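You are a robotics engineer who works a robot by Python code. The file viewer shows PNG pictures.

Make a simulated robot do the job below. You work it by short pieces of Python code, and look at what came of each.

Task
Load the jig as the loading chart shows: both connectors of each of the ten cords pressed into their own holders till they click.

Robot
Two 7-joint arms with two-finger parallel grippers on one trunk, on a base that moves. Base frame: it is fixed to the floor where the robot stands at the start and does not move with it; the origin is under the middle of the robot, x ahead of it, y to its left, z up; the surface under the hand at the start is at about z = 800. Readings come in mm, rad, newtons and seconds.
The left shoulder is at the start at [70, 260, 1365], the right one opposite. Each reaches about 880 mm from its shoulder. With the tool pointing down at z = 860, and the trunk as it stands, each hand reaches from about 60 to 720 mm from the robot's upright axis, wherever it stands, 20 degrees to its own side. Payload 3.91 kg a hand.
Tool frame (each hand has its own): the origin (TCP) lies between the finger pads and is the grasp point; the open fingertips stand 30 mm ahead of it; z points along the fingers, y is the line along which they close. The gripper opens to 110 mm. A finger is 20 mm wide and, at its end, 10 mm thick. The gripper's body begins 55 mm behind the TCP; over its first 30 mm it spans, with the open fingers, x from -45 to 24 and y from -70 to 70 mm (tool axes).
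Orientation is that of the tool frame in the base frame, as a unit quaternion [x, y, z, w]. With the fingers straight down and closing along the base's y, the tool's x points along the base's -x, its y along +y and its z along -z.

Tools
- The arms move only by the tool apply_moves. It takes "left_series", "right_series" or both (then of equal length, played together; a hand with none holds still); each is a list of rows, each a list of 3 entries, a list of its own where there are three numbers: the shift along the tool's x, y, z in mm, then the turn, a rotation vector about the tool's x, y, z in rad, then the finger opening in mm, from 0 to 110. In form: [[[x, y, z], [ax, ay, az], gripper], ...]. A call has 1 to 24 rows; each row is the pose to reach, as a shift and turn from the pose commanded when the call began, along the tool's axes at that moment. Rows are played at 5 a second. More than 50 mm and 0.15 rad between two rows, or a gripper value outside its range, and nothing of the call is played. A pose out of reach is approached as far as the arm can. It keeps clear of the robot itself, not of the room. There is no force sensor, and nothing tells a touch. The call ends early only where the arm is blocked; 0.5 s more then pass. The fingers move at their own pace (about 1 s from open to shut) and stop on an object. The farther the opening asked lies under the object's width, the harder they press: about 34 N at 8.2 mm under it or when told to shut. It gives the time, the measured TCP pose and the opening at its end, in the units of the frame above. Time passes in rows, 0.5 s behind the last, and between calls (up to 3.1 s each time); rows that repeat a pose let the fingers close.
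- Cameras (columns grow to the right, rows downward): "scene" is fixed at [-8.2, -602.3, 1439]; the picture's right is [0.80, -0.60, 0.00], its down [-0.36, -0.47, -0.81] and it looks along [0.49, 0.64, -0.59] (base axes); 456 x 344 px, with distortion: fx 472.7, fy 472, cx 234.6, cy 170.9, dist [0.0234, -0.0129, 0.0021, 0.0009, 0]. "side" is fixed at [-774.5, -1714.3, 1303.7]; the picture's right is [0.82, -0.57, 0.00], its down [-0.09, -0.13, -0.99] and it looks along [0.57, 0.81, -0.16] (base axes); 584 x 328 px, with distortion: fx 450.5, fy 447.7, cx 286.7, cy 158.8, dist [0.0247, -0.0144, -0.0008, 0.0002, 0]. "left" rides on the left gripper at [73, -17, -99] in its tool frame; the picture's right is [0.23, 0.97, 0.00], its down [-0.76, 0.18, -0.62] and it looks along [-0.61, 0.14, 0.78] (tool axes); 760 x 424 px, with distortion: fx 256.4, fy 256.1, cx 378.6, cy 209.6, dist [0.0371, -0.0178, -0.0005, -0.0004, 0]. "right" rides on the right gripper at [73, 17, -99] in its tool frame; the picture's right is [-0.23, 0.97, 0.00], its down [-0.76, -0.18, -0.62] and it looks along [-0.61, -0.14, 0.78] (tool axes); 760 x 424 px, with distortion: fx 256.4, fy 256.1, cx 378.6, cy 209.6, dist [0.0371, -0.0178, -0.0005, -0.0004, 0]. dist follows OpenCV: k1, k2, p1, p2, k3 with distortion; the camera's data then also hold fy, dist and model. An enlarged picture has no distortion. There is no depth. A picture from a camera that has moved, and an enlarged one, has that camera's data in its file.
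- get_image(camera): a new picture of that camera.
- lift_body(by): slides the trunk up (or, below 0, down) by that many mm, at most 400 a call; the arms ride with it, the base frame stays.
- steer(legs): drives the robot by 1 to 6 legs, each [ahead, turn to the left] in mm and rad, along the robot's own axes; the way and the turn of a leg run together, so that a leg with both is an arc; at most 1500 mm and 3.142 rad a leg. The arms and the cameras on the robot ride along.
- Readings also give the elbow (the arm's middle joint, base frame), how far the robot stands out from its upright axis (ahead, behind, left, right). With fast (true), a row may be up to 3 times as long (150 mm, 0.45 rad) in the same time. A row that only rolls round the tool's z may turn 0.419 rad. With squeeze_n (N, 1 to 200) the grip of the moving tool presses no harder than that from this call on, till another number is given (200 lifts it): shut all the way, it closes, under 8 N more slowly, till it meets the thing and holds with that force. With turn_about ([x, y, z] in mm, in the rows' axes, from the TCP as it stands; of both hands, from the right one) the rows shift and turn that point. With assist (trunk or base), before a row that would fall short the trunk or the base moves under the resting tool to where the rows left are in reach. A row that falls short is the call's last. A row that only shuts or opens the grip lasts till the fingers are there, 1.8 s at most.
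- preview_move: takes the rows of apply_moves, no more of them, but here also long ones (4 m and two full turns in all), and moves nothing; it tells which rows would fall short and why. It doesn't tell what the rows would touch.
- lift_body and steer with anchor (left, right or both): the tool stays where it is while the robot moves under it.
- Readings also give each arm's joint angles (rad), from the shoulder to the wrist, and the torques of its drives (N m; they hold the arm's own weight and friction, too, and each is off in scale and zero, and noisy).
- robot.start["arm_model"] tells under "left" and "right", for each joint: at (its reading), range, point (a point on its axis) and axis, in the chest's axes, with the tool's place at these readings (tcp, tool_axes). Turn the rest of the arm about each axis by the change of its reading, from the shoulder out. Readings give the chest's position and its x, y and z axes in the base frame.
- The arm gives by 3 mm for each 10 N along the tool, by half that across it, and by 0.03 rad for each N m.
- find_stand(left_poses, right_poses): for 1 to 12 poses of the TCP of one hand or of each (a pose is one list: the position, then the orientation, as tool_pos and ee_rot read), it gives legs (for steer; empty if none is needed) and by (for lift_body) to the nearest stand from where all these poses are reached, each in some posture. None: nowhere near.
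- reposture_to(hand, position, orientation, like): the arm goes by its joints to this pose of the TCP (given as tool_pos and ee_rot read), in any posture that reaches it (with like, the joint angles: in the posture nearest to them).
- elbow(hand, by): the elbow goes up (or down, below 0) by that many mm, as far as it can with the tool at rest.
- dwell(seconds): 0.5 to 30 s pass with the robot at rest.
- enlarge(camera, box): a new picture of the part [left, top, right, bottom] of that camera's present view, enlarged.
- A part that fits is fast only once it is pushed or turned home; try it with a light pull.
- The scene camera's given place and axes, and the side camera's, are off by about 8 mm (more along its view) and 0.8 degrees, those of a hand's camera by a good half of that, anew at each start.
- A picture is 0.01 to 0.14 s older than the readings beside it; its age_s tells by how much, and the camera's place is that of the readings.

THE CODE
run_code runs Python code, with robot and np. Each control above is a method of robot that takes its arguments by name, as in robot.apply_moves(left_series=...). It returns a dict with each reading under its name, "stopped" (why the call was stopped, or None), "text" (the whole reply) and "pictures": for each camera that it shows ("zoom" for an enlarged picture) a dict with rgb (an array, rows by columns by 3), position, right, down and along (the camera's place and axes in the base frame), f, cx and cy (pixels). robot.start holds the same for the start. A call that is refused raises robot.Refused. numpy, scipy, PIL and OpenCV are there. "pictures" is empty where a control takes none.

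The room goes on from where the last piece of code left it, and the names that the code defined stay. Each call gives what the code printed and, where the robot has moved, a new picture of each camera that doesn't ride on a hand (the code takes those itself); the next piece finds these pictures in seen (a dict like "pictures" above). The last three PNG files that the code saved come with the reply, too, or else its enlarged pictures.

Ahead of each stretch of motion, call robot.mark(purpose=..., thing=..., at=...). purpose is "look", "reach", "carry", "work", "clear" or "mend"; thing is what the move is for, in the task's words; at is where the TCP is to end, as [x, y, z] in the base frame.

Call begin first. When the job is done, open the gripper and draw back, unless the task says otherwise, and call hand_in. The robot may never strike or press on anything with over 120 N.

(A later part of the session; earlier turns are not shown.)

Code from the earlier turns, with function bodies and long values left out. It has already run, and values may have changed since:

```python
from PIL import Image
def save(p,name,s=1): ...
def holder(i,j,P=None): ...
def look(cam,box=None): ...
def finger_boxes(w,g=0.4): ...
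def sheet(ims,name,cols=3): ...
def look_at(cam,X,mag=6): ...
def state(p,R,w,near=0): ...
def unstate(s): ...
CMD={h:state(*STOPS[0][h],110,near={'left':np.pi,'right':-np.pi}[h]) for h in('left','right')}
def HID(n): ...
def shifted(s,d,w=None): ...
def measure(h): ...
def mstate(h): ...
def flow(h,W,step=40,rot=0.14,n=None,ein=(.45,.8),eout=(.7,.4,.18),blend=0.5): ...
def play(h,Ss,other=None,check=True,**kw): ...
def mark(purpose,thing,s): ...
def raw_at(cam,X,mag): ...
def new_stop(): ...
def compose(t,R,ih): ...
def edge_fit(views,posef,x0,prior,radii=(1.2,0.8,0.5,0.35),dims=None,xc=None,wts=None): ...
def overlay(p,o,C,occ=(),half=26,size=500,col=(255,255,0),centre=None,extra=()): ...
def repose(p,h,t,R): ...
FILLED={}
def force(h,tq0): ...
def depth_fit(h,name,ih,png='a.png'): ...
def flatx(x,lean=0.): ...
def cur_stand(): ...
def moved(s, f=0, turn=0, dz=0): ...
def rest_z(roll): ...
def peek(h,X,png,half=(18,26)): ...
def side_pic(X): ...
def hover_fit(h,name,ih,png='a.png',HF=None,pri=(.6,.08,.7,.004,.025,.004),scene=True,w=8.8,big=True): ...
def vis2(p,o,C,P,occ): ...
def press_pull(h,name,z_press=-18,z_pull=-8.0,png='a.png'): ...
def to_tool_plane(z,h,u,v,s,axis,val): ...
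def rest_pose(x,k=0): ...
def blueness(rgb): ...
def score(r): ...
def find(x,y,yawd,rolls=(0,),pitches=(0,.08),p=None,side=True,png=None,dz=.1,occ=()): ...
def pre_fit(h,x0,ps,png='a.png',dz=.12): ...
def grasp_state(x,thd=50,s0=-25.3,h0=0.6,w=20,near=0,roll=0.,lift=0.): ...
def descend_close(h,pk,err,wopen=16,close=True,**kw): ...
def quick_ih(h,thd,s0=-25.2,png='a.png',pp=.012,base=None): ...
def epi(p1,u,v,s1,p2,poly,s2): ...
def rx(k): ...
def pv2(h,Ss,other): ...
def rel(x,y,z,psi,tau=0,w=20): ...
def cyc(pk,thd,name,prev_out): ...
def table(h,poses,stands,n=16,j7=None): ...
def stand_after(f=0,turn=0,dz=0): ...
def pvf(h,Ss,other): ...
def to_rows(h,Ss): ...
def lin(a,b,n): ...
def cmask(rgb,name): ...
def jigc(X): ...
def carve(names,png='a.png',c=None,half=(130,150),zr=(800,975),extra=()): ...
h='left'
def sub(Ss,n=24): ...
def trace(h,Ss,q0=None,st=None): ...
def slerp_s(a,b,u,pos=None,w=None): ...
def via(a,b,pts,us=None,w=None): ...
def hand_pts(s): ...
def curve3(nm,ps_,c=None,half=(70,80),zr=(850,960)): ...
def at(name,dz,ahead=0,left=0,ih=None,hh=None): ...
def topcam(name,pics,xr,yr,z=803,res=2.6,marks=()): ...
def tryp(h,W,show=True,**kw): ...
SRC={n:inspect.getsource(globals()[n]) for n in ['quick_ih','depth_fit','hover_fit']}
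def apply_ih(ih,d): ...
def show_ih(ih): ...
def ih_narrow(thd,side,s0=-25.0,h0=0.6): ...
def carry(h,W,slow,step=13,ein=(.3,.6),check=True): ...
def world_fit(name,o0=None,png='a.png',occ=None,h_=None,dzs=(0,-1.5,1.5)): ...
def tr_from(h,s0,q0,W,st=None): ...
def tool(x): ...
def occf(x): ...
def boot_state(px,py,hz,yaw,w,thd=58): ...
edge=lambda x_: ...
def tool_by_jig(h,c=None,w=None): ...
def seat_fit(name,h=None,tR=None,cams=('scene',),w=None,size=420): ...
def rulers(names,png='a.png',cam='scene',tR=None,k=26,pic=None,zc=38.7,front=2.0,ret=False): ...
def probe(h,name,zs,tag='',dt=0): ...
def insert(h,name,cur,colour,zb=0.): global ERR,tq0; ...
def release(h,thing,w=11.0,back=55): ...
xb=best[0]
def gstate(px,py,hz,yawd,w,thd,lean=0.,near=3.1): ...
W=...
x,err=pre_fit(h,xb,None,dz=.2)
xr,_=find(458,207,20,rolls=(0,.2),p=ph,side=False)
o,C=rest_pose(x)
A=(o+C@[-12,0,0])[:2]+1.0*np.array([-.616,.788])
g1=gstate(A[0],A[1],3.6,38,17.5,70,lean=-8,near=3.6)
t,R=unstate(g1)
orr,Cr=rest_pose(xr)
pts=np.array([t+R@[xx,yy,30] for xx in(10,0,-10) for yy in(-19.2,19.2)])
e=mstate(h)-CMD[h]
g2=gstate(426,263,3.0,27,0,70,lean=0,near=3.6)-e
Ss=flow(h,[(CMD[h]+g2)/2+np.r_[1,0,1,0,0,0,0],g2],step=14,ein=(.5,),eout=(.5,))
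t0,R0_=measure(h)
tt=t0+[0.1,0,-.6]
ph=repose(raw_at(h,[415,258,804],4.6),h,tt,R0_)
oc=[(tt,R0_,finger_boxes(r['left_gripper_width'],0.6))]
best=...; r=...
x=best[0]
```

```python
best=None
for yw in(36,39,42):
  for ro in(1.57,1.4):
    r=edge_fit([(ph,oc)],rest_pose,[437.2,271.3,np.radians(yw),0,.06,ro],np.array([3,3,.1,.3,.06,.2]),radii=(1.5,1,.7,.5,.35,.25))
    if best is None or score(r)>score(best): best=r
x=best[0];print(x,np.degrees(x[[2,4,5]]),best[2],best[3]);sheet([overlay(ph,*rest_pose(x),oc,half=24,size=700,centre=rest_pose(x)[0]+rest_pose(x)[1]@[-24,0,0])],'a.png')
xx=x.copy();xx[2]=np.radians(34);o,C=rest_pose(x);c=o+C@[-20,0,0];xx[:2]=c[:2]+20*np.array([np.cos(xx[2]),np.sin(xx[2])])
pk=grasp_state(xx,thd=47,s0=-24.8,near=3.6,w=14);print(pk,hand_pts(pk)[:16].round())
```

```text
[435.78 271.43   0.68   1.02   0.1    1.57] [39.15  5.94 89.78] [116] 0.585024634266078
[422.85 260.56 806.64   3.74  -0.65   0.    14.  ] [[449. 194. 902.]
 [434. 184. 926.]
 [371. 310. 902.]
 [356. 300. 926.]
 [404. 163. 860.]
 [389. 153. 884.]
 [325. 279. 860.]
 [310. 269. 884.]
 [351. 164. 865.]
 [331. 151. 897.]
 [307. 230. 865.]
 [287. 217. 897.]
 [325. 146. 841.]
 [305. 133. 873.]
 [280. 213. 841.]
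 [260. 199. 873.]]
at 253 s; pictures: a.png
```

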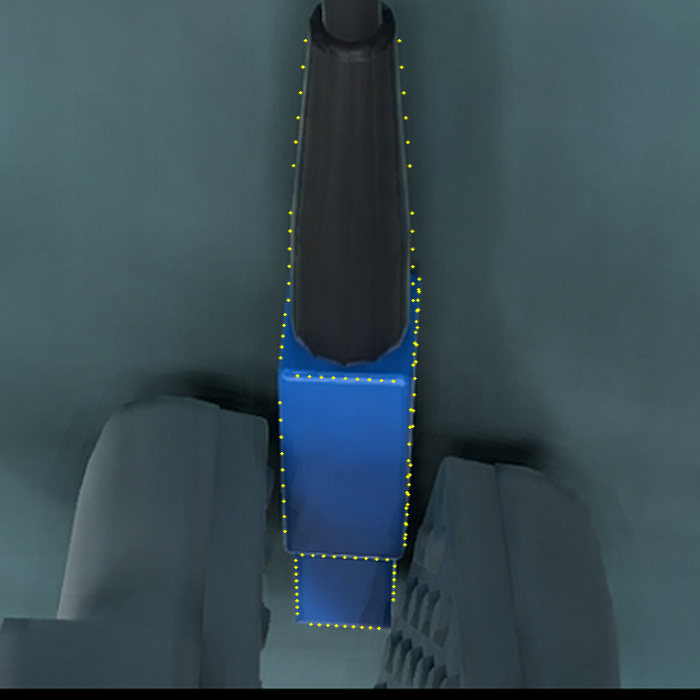

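```python
xx=x.copy();xx[2]=np.radians(29);c=o+C@[-20,0,0];xx[:2]=c[:2]+20*np.array([np.cos(xx[2]),np.sin(xx[2])]);xx[4]=.06
pk=grasp_state(xx,thd=47,s0=-24.6,near=3.6,w=14.5,lift=1.9);e=state(tt,R0_,0,3.6)-CMD[h];e[6]=0;print(pk,e,hand_pts(pk)[12:16].round())
mark('reach','black connector',pk);tg=pk-e;a=CMD[h].copy()
Ss=[a+(tg-a)*u+np.r_[0,0,dz,0,0,0,0] for u,dz in((.12,1),(.4,2),(.72,2),(.95,1),(1,0))]
for s in Ss: s[6]=14.5
r=play(h,Ss)
t0,R0_=measure(h);tt=t0+[0.1,0,-.6];ph=repose(raw_at(h,[415,256,804],5),h,tt,R0_);oc=[(tt,R0_,finger_boxes(r['left_gripper_width'],0.6))]
r=edge_fit([(ph,oc)],rest_pose,x,np.array([2,2,.1,.3,.04,.2]),radii=(1.5,1,.7,.5,.35,.25));x=r[0];print(x,np.degrees(x[[2,4,5]]),r[2],r[3]);o,C=rest_pose(x);print('corner in connector frame',C.T@(tt+R0_@[10,0,30]-o))
sheet([overlay(ph,o,C,oc,half=24,size=700,centre=o+C@[-24,0,0])],'a.png');save(look('left'),'b.png',1.6)
```

```text
[422.96 260.32 808.88   3.65  -0.69   0.    14.5 ] [ 0.28 -0.4  -0.4   0.   -0.    0.    0.  ] [[314. 154. 837.]
 [292. 142. 868.]
 [275. 224. 837.]
 [253. 212. 868.]]
t=254.2 left tip [422.89 259.32 809.36] err [ 0.21 -1.39  0.09] [-0.0038, 0.001, 0.0076] w 14.1 q [ 0.95  0.44 -1.65  1.15 -0.51 -0.94  2.37] chest 1378.7
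[434.67 271.52   0.73   1.01   0.08   1.62] [41.8   4.83 93.05] [47] 0.35872266249265256
corner in connector frame [-24.06  -4.68  -0.16]
at 254 s; pictures: scene, side, a.png, b.png
```

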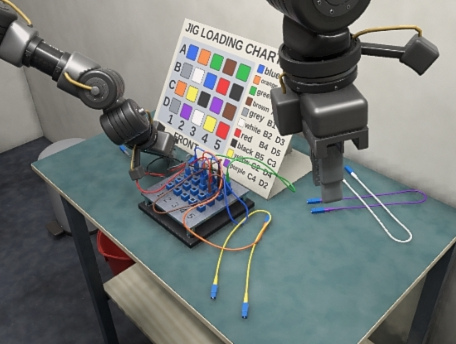

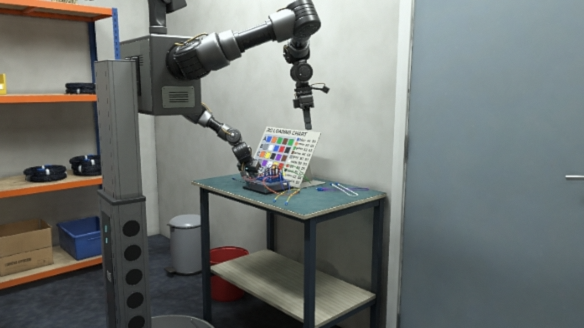

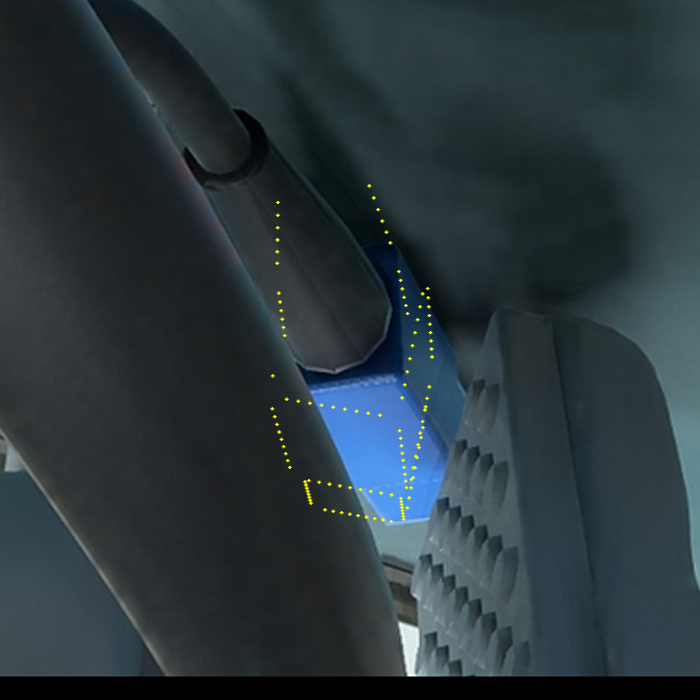

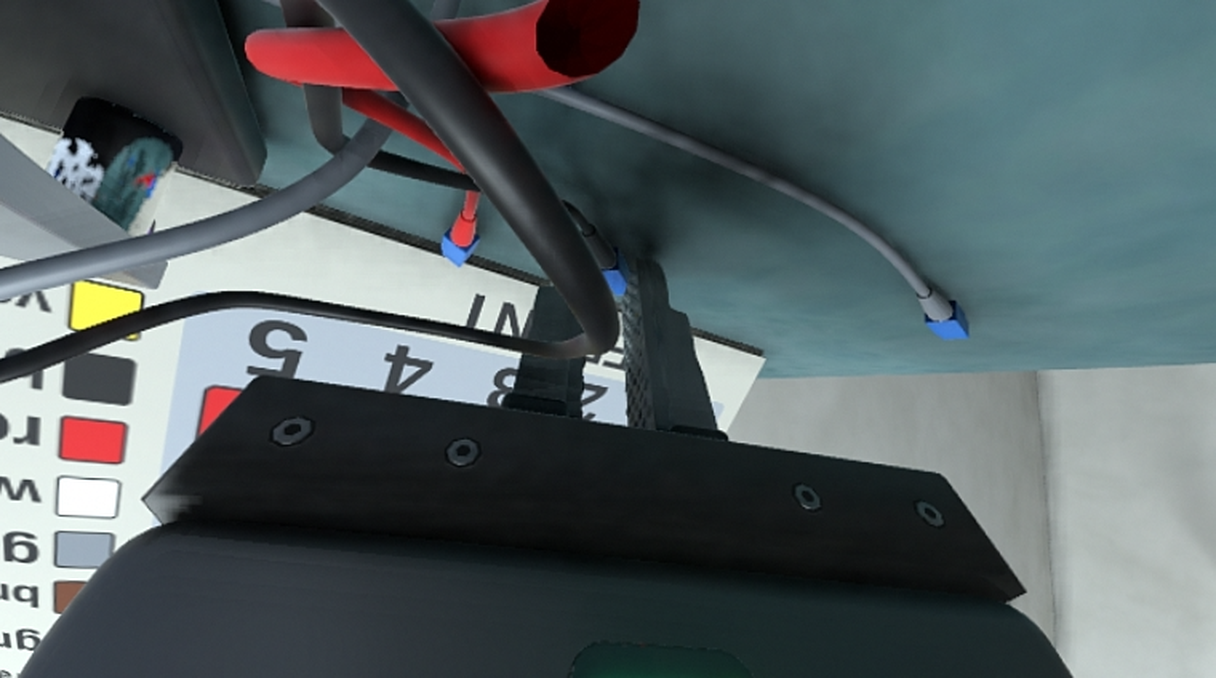

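```python
r=play(h,[shifted(CMD[h],0,0)],check=False,squeeze_n=200);GW=7.6
ihn=ih_narrow(48,+1,s0=-24.5,h0=0.2);IH=quick_ih(h,48,png='a.png',base=ihn,pp=.03);print(r['left_gripper_width']);save(look_at('scene',[340,190,830],4.5),'b.png',2.2)
```

```text
t=254.7 left tip [423.82 258.36 810.82] err [ 1.14 -2.36  1.54] [-0.0026, 0.0005, 0.0082] w 6.4 q [ 0.95  0.44 -1.65  1.15 -0.51 -0.94  2.37] chest 1378.7
in hand [53] 0.29 slant 46.94 deg, finger corner s -28.29 h 2.37, nose y 0.02, yaw -0.02 roll -0.00
6.4
at 255 s; pictures: scene, side, a.png, b.png
```

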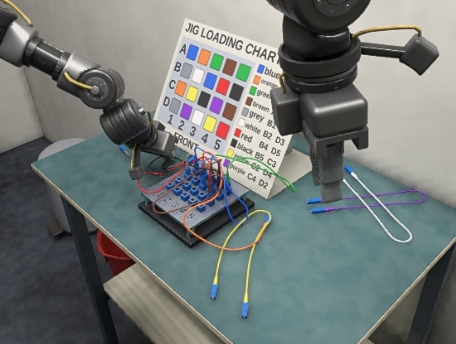

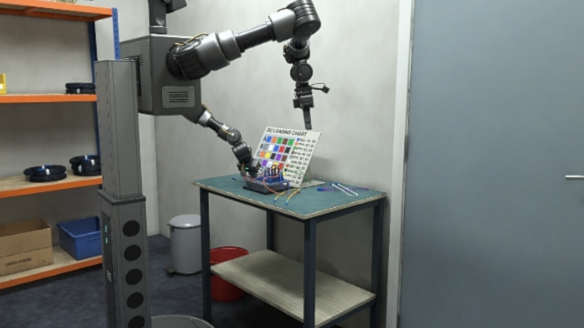

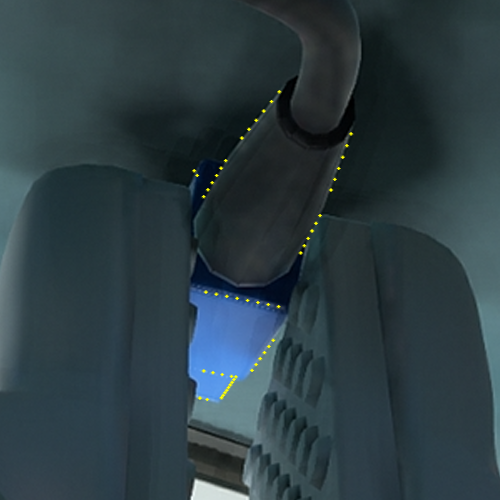

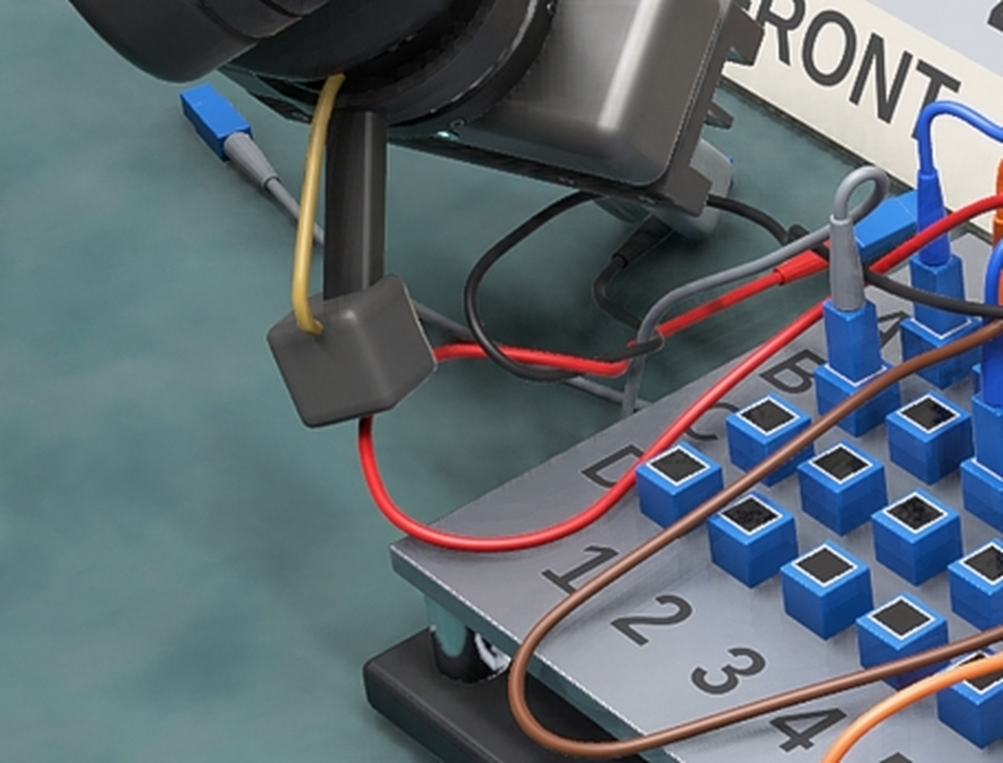

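```python
t,R=measure(h);o,C=compose(t,R,IH);a=shifted(CMD[h],0,9.7);b=shifted(a,3.6*C[:,0]+[0,0,-2.0])
r=play(h,[a,b,b,shifted(b,0,0)],check=False);IH=quick_ih(h,48,png='a.png',base=ih_narrow(48,+1,s0=-25.5,h0=1.0),pp=.03);print(r['left_gripper_width'])
hov=at('C3',5.5);over=at('C3',28,-36,14);up=shifted(CMD[h],[0,0,50]);print(hov,over,up)
for W in ([up,np.r_[405,255,900,2.9,-0.35,0,0],np.r_[365,215,925,1.2,0,0,0],np.r_[335,150,925,-0.6,0.3,0,0],over],):
    Ss=tryp(h,W+[at('C3',5,-30,8),hov,at('C3',-18)]);print([int(hand_pts(s)[:16,2].min()) for s in Ss])
```

```text
t=256.1 left tip [427.14 261.61 807.51] err [ 1.31 -0.84  0.46] [-0.0037, -0.0025, 0.0037] w 6.4 q [ 0.95  0.44 -1.65  1.13 -0.5  -0.92  2.36] chest 1378.7
in hand [44] 0.28 slant 46.38 deg, finger corner s -27.19 h 0.89, nose y -0.00, yaw 0.01 roll -0.00
6.4
[367.52  64.74 883.56  -1.44   0.81   0.     0.  ] [330.01  73.97 906.06  -1.44   0.81   0.     0.  ] [425.83 262.45 857.05   3.65  -0.69  -0.     0.  ]
43 ok q3 max -1.58 j5 min -1.04 j6 min -0.95 j2 min 0.33 end [ 1.28  0.35 -2.41  1.09  0.16  0.46 -1.86]
[853, 885, 909, 927, 941, 953, 963, 969, 974, 979, 983, 987, 990, 993, 996, 999, 1001, 1003, 1005, 1007, 1006, 1006, 1005, 1004, 1003, 1002, 1001, 999, 997, 995, 992, 988, 984, 979, 973, 966, 957, 947, 936, 914, 907, 893, 886]
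at 256 s; pictures: scene, side, a.png
```

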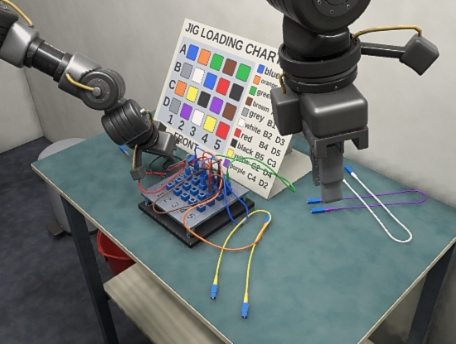

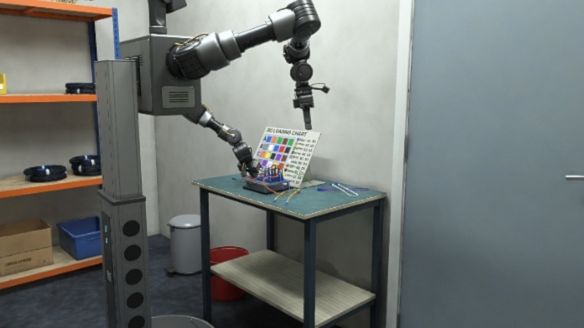

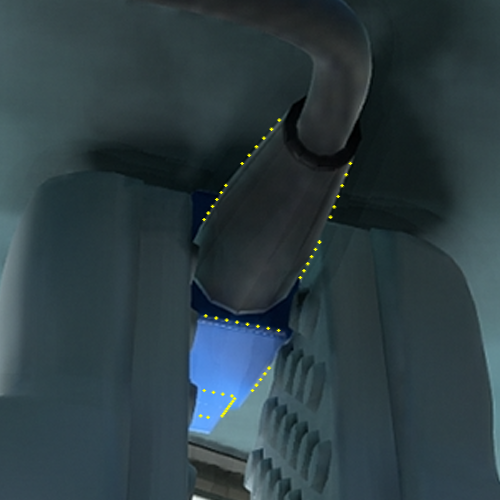

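```python
IH=quick_ih(h,47,png=None,base=ih_narrow(47,+1,s0=-28.3,h0=0.8),pp=.03);hov=at('C3',5.5);over=at('C3',26,-34,12);mark('carry','black connector to C3',hov)
W=[shifted(CMD[h],[2,0,45]),np.r_[418,228,905,2.8,-0.25,0,0],np.r_[400,180,950,1.4,0,0,0],np.r_[372,132,953,-0.15,0.2,0,0],np.r_[338,88,928,-1.2,0.62,0,0],over]
Ss=tryp(h,W,ein=(.3,.6),eout=(.7,.4));r=play(h,Ss)
IH=quick_ih(h,47,png=None,base=IH,pp=.03)
save(look_at('scene',[365,140,850],3.2),'a.png',2.4);save(look('left'),'b.png',1.7);save(look_at('side',[365,140,850],6),'c.png',2.2)
```

```text
in hand [43] 0.31 slant 46.55 deg, finger corner s -27.76 h 1.01, nose y 0.03, yaw -0.03 roll 0.00
41 ok q3 max -1.58 j5 min -1.12 j6 min -0.94 j2 min 0.23 end [ 1.42  0.45 -2.46  1.4   0.15  0.32 -1.88]
t=265.4 left tip [332.93  71.36 905.99] err [ 0.64 -0.99  1.38] [-0.0005, 0.0059, 0.0101] w 6.4 q [ 1.31  0.55 -2.14  1.41 -0.13  0.31 -2.07] chest 1377.5
in hand [47] 0.21 slant 49.13 deg, finger corner s -29.37 h 1.24, nose y 0.18, yaw 0.42 roll 0.01
at 267 s; pictures: scene, side, a.png, b.png, c.png
```

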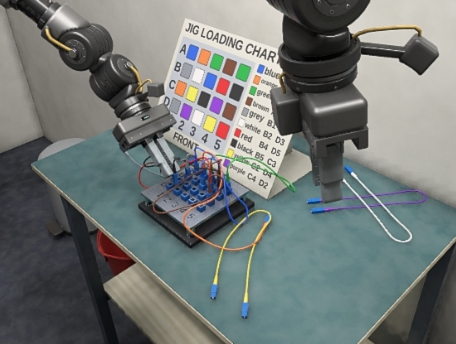

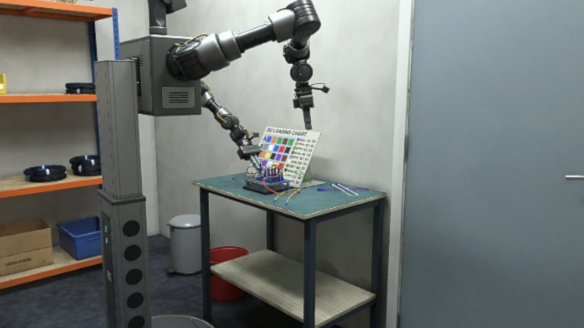

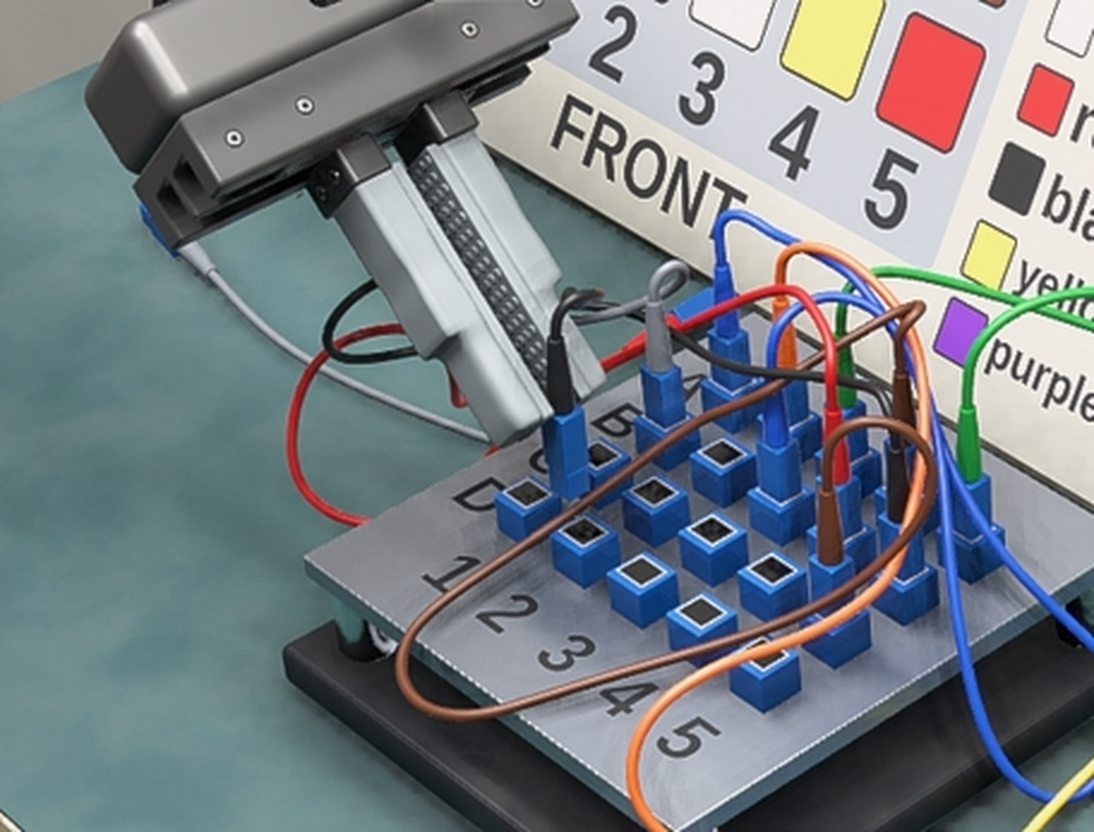

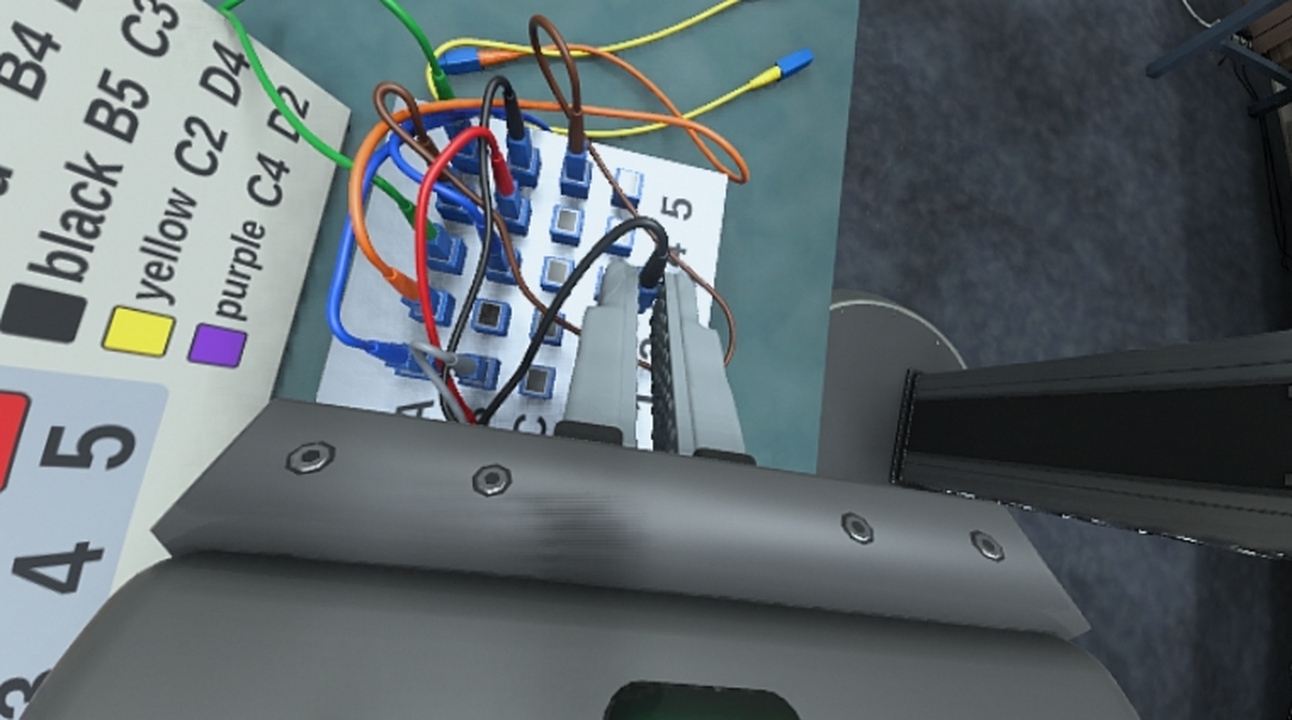

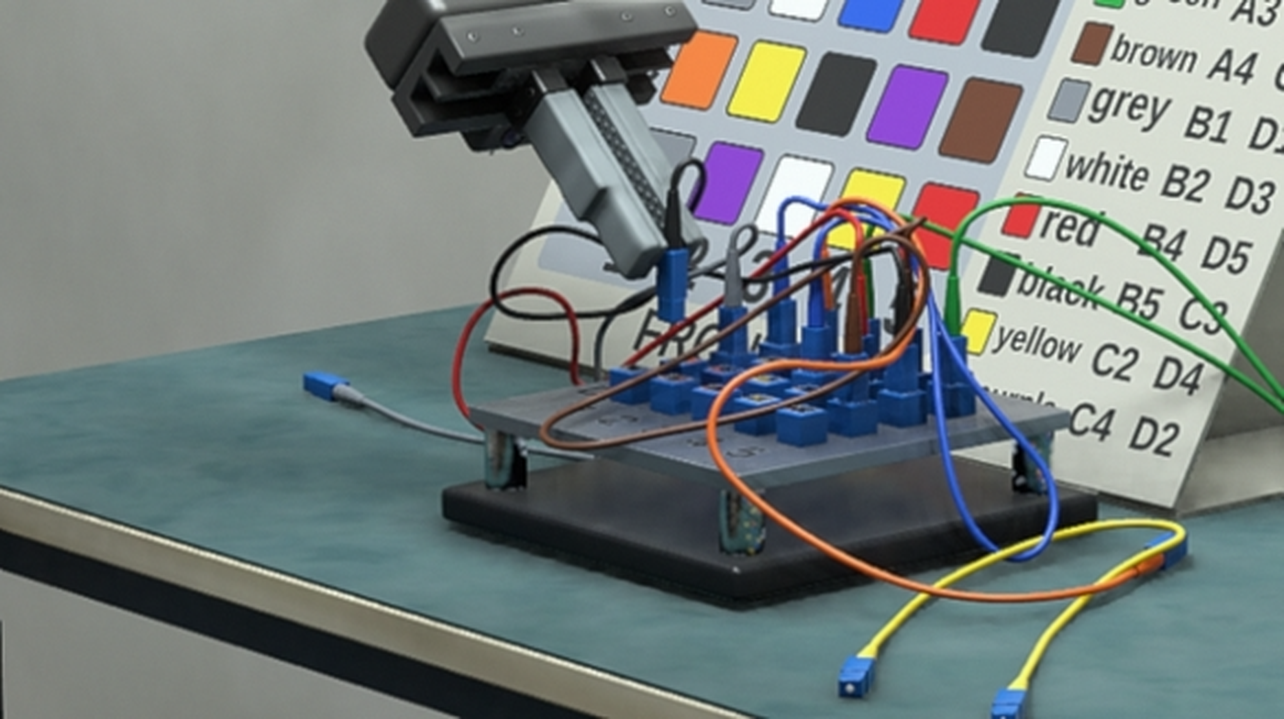

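```python
hov=at('C3',5.5);Ss=flow(h,[at('C3',7,-24,3),at('C3',5,-8,0),hov],step=14,ein=(.5,),eout=(.7,.45,.25));r=play(h,Ss)
SRC['hover_fit2']=SRC['hover_fit'].replace('w=8.8,big','w=None,jc=None,big').replace("    HF=holder_frame() if","    w=w or GW\n    HF=holder_frame() if").replace("raw_at(h,H-12*EX+(24*EY*(HID(name)[1]-2))*0.6,2.6)","raw_at(h,jigview(h,name),2.6)")
SRC['depth_fit2']=SRC['depth_fit'].replace('w=8.8','w=GW').replace("raw_at(h,H-12*EX+(24*EY*(HID(name)[1]-2))*0.6,2.6)","raw_at(h,jigview(h,name),2.6)")
def jigview(h,name):
    H=holder(*HID(name));F=[holder(i,j) for i in range(4) for j in range(5) if 'ABCD'[i]+str(j+1) not in FILLED];return 0.35*H+0.65*np.mean(F,0)
exec(SRC['hover_fit2']);exec(SRC['depth_fit2'])
IH,cur=hover_fit(h,'C3',IH)
```

```text
t=269.0 left tip [367.46  62.86 885.35] err [-0.09 -1.88 -0.07] [-0.0028, 0.005, 0.0043] w 6.4 q [ 1.23  0.46 -2.11  1.17 -0.09  0.46 -2.08] chest 1377.5
tool corr [0.6  1.31 0.34] [0.0025, 0.0097, -0.0022] [42, 31] 0.4
in hand d [-0.31  0.01 -0.04] [0.002, 0.005, -0.001] depth 0.14 [48, 128, 126] 0.44 slant 48.82 deg, finger corner s -29.04 h 1.15, nose y 0.21, yaw 0.48 roll -0.08
NOSE from C3 ahead 0.07 left 0.06 up 5.46 | tilt about ahead -0.007 left 0.006 up -0.007
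at 269 s; pictures: scene, side, a.png, b.png
```

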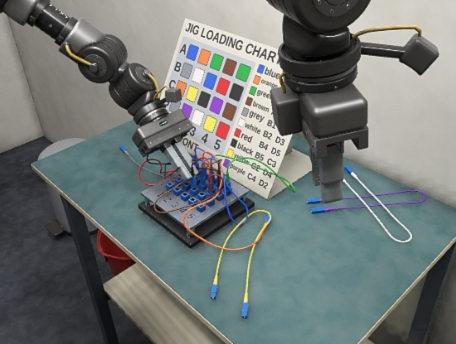

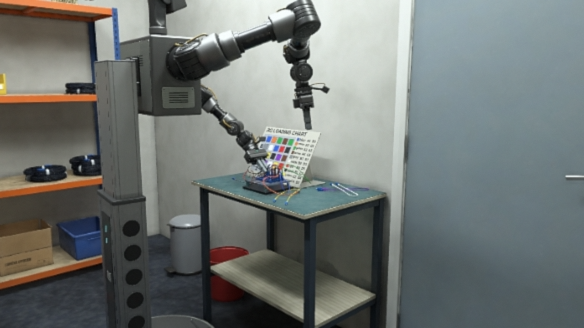

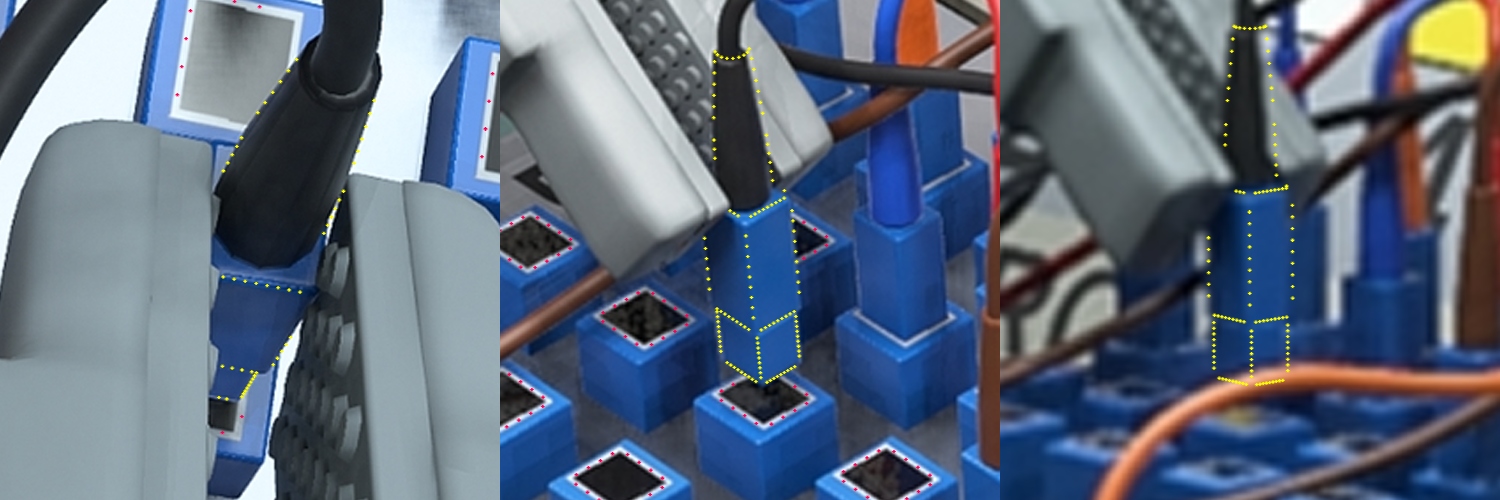

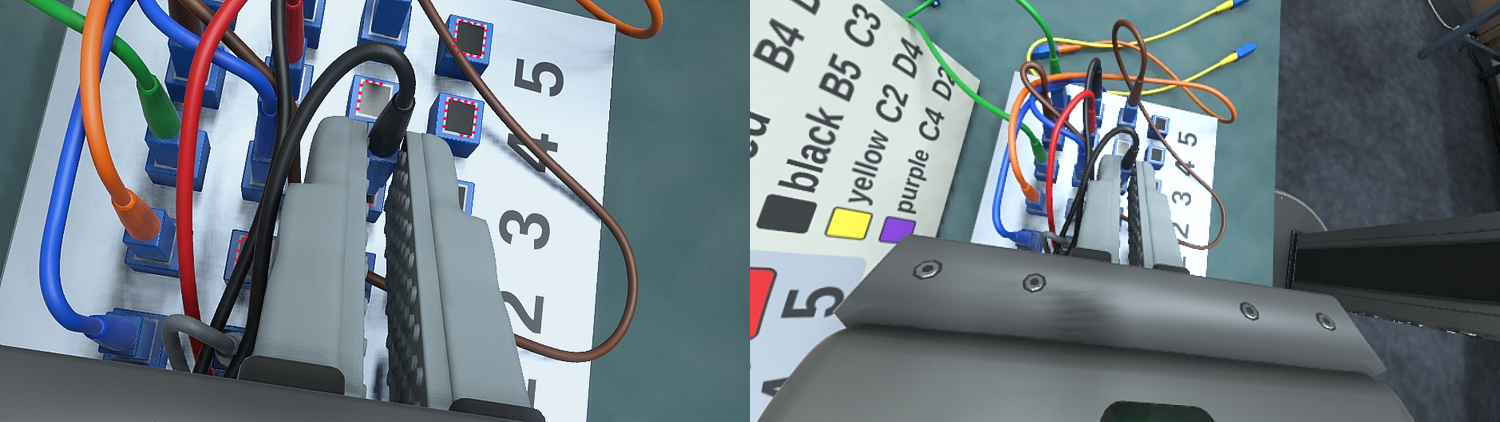

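```python
print(insert(h,'C3',cur,'black'))
Image.fromarray(np.vstack([rulers(['B1','B3','B4','C3','C5'],ret=True),rulers(['B1','B3','B4','C3','C5'],cam='side',ret=True)])).save('c.png')
```

```text
t=270.4 left tip [365.94  63.27 878.21] err [-1.42 -1.23  2.72] [-0.0006, 0.0092, 0.0059] w 6.4 q [ 1.22  0.45 -2.11  1.16 -0.08  0.45 -2.09] chest 1376.1
force [ 0.25 -3.61 -7.96]
nose from C3 ahead -0.30 left 0.98 up -1.73 | tilt -0.004 -0.009 0.005 [50, 32] 0.46 lag [-0.64  1.    2.76]
NOT ENTERED
False
at 270 s; pictures: scene, side, b.png, c.png
```

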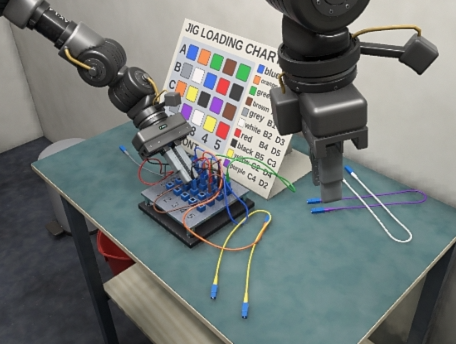

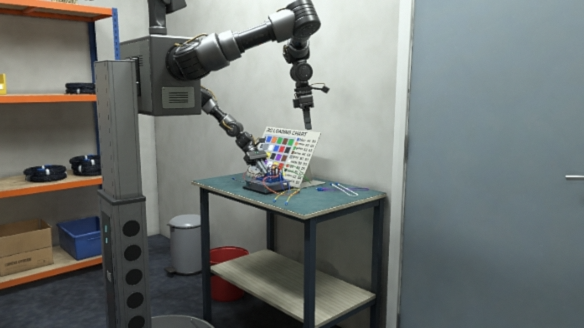

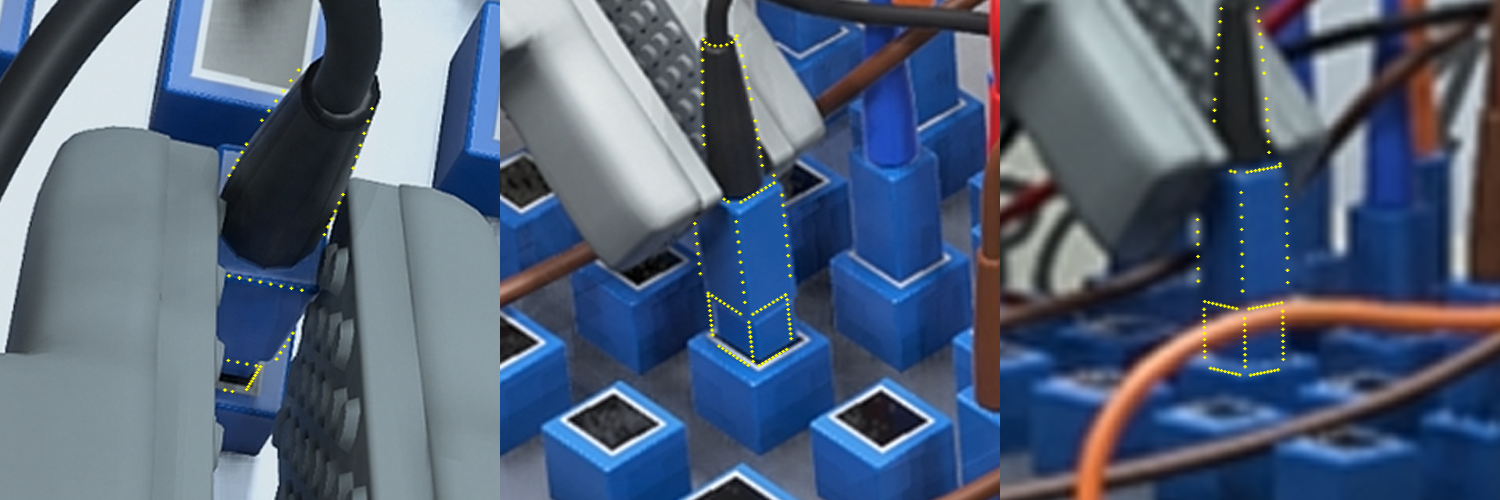

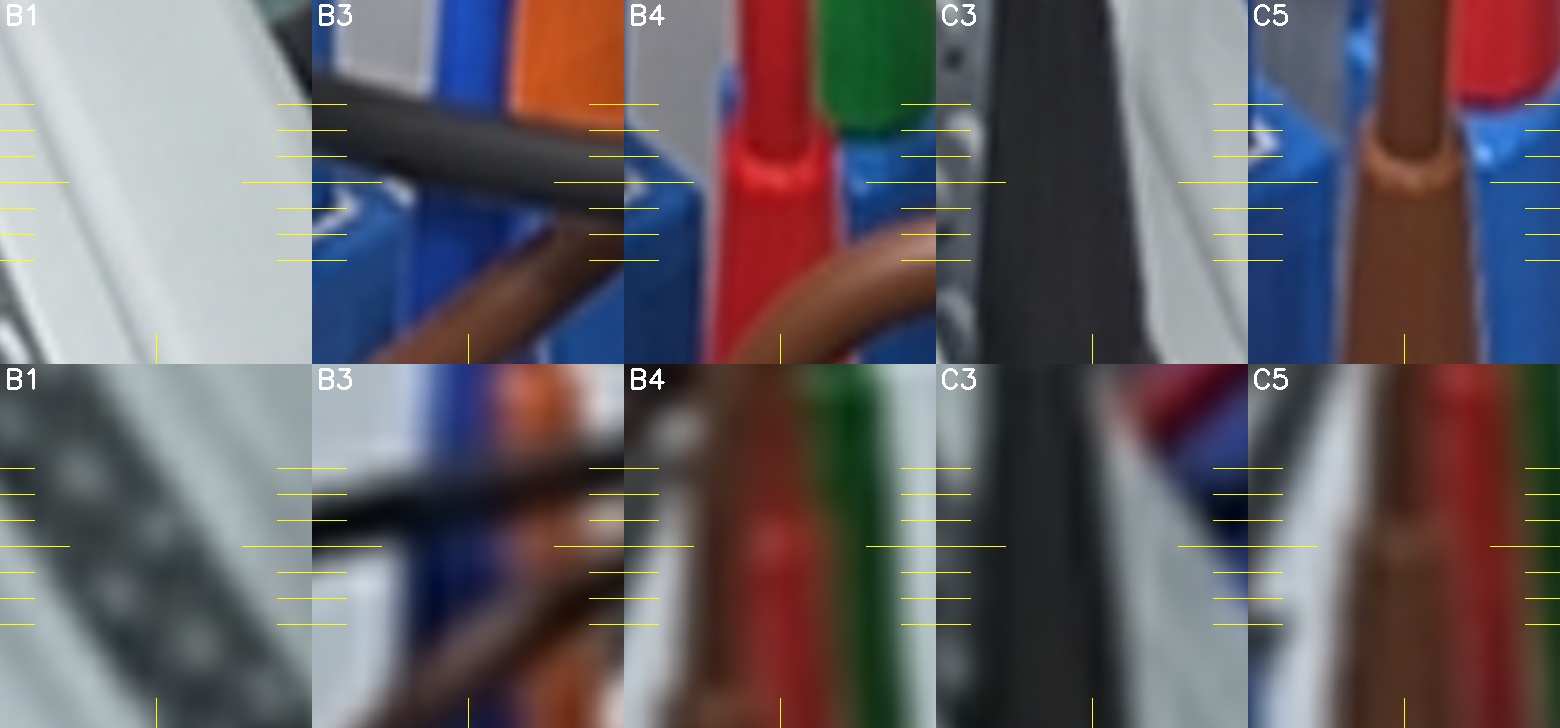

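```python
d,c=press_pull(h,'C3',-18,-7.6)
Image.fromarray(np.vstack([rulers(['A5','B5','B4','C3','C5'],ret=True),rulers(['A5','B5','B4','C3','C5'],cam='side',ret=True)])).save('c.png')
```

```text
t=272.3 left tip [368.46  62.99 870.68] err [ 1.1  -1.52 -1.7 ] [-0.0006, 0.0013, 0.0013] w 6.4 q [ 1.2   0.44 -2.11  1.14 -0.09  0.45 -2.09] chest 1376.6
force [0.59 1.18 4.84]
nose from C3 ahead 0.16 left 0.24 up -9.87 | tilt 0.004 -0.001 0.003 [50, 33] 0.42 lag [ 0.11  0.18 -2.26]
at 272 s; pictures: scene, side, a.png, c.png
```

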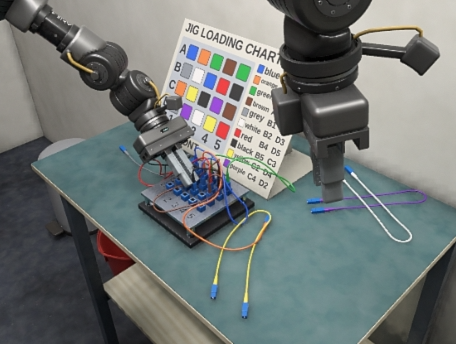

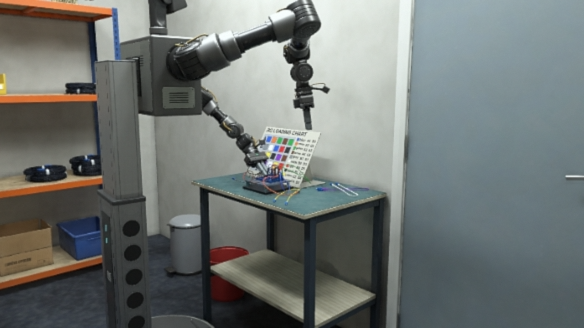

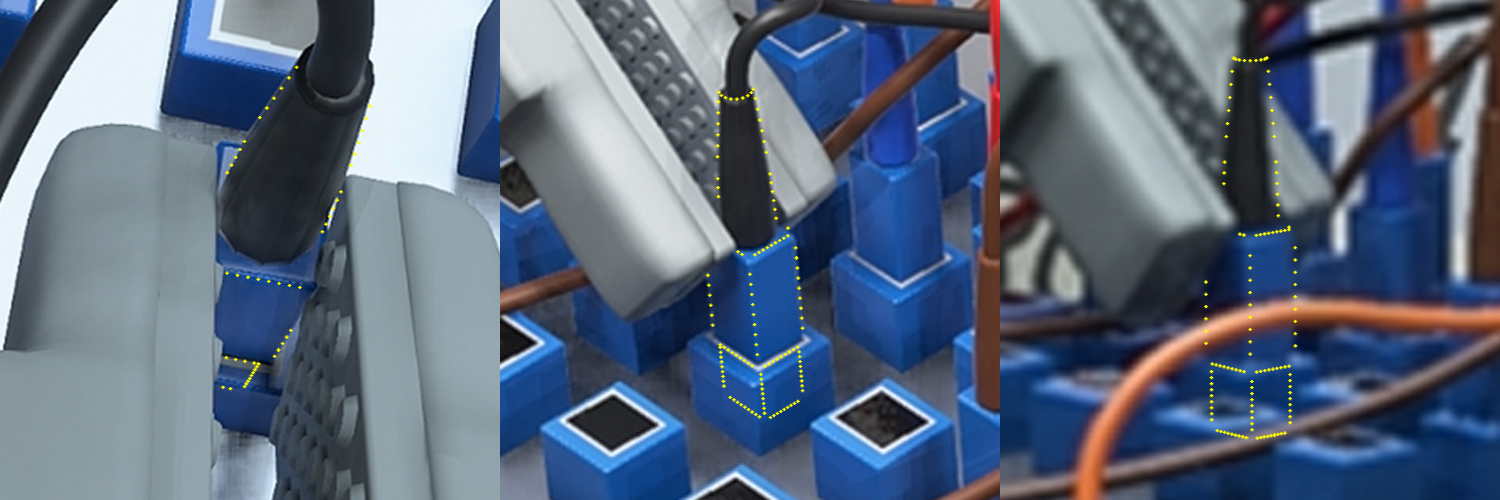

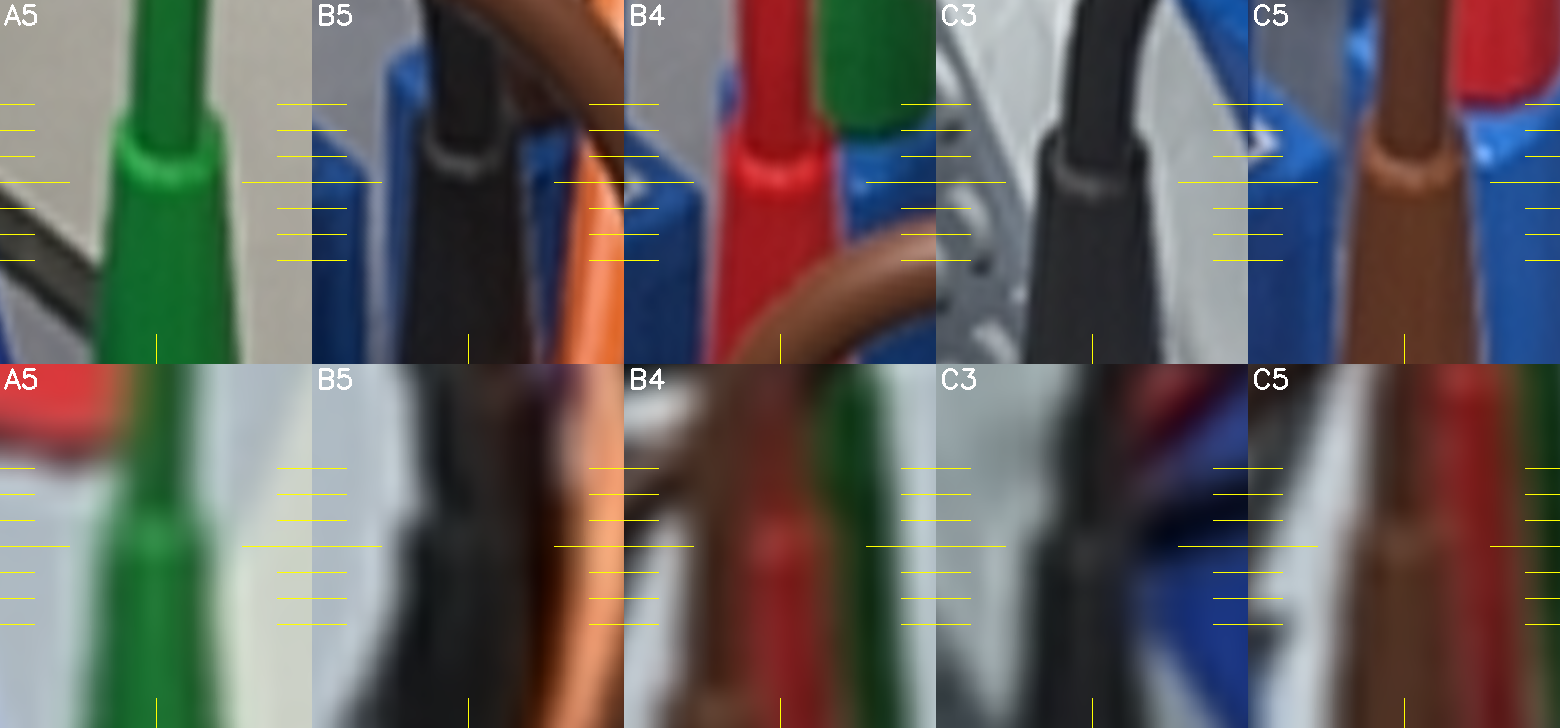

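```python
d=probe(h,'C3',[-7.0])
save(look_at('scene',[365,170,840],3.2),'b.png',2.4);save(look_at('side',[365,170,840],6),'c.png',2.2)
```

```text
t=272.6 left tip [366.55  62.92 870.23] err [-0.8  -1.58 -2.75] [-0.0014, -0.0018, 0.0012] w 6.4 q [ 1.21  0.44 -2.11  1.14 -0.09  0.45 -2.09] chest 1376.8
nose from C3 ahead 0.20 left 0.31 up -9.73 | tilt 0.008 -0.005 0.004 [49, 32] 0.42 lag [ 0.06  0.14 -2.7 ]
>> (-7.0, -9.73, [-0.3, 1.0, 11.0])
at 273 s; pictures: scene, side, a.png, b.png, c.png
```

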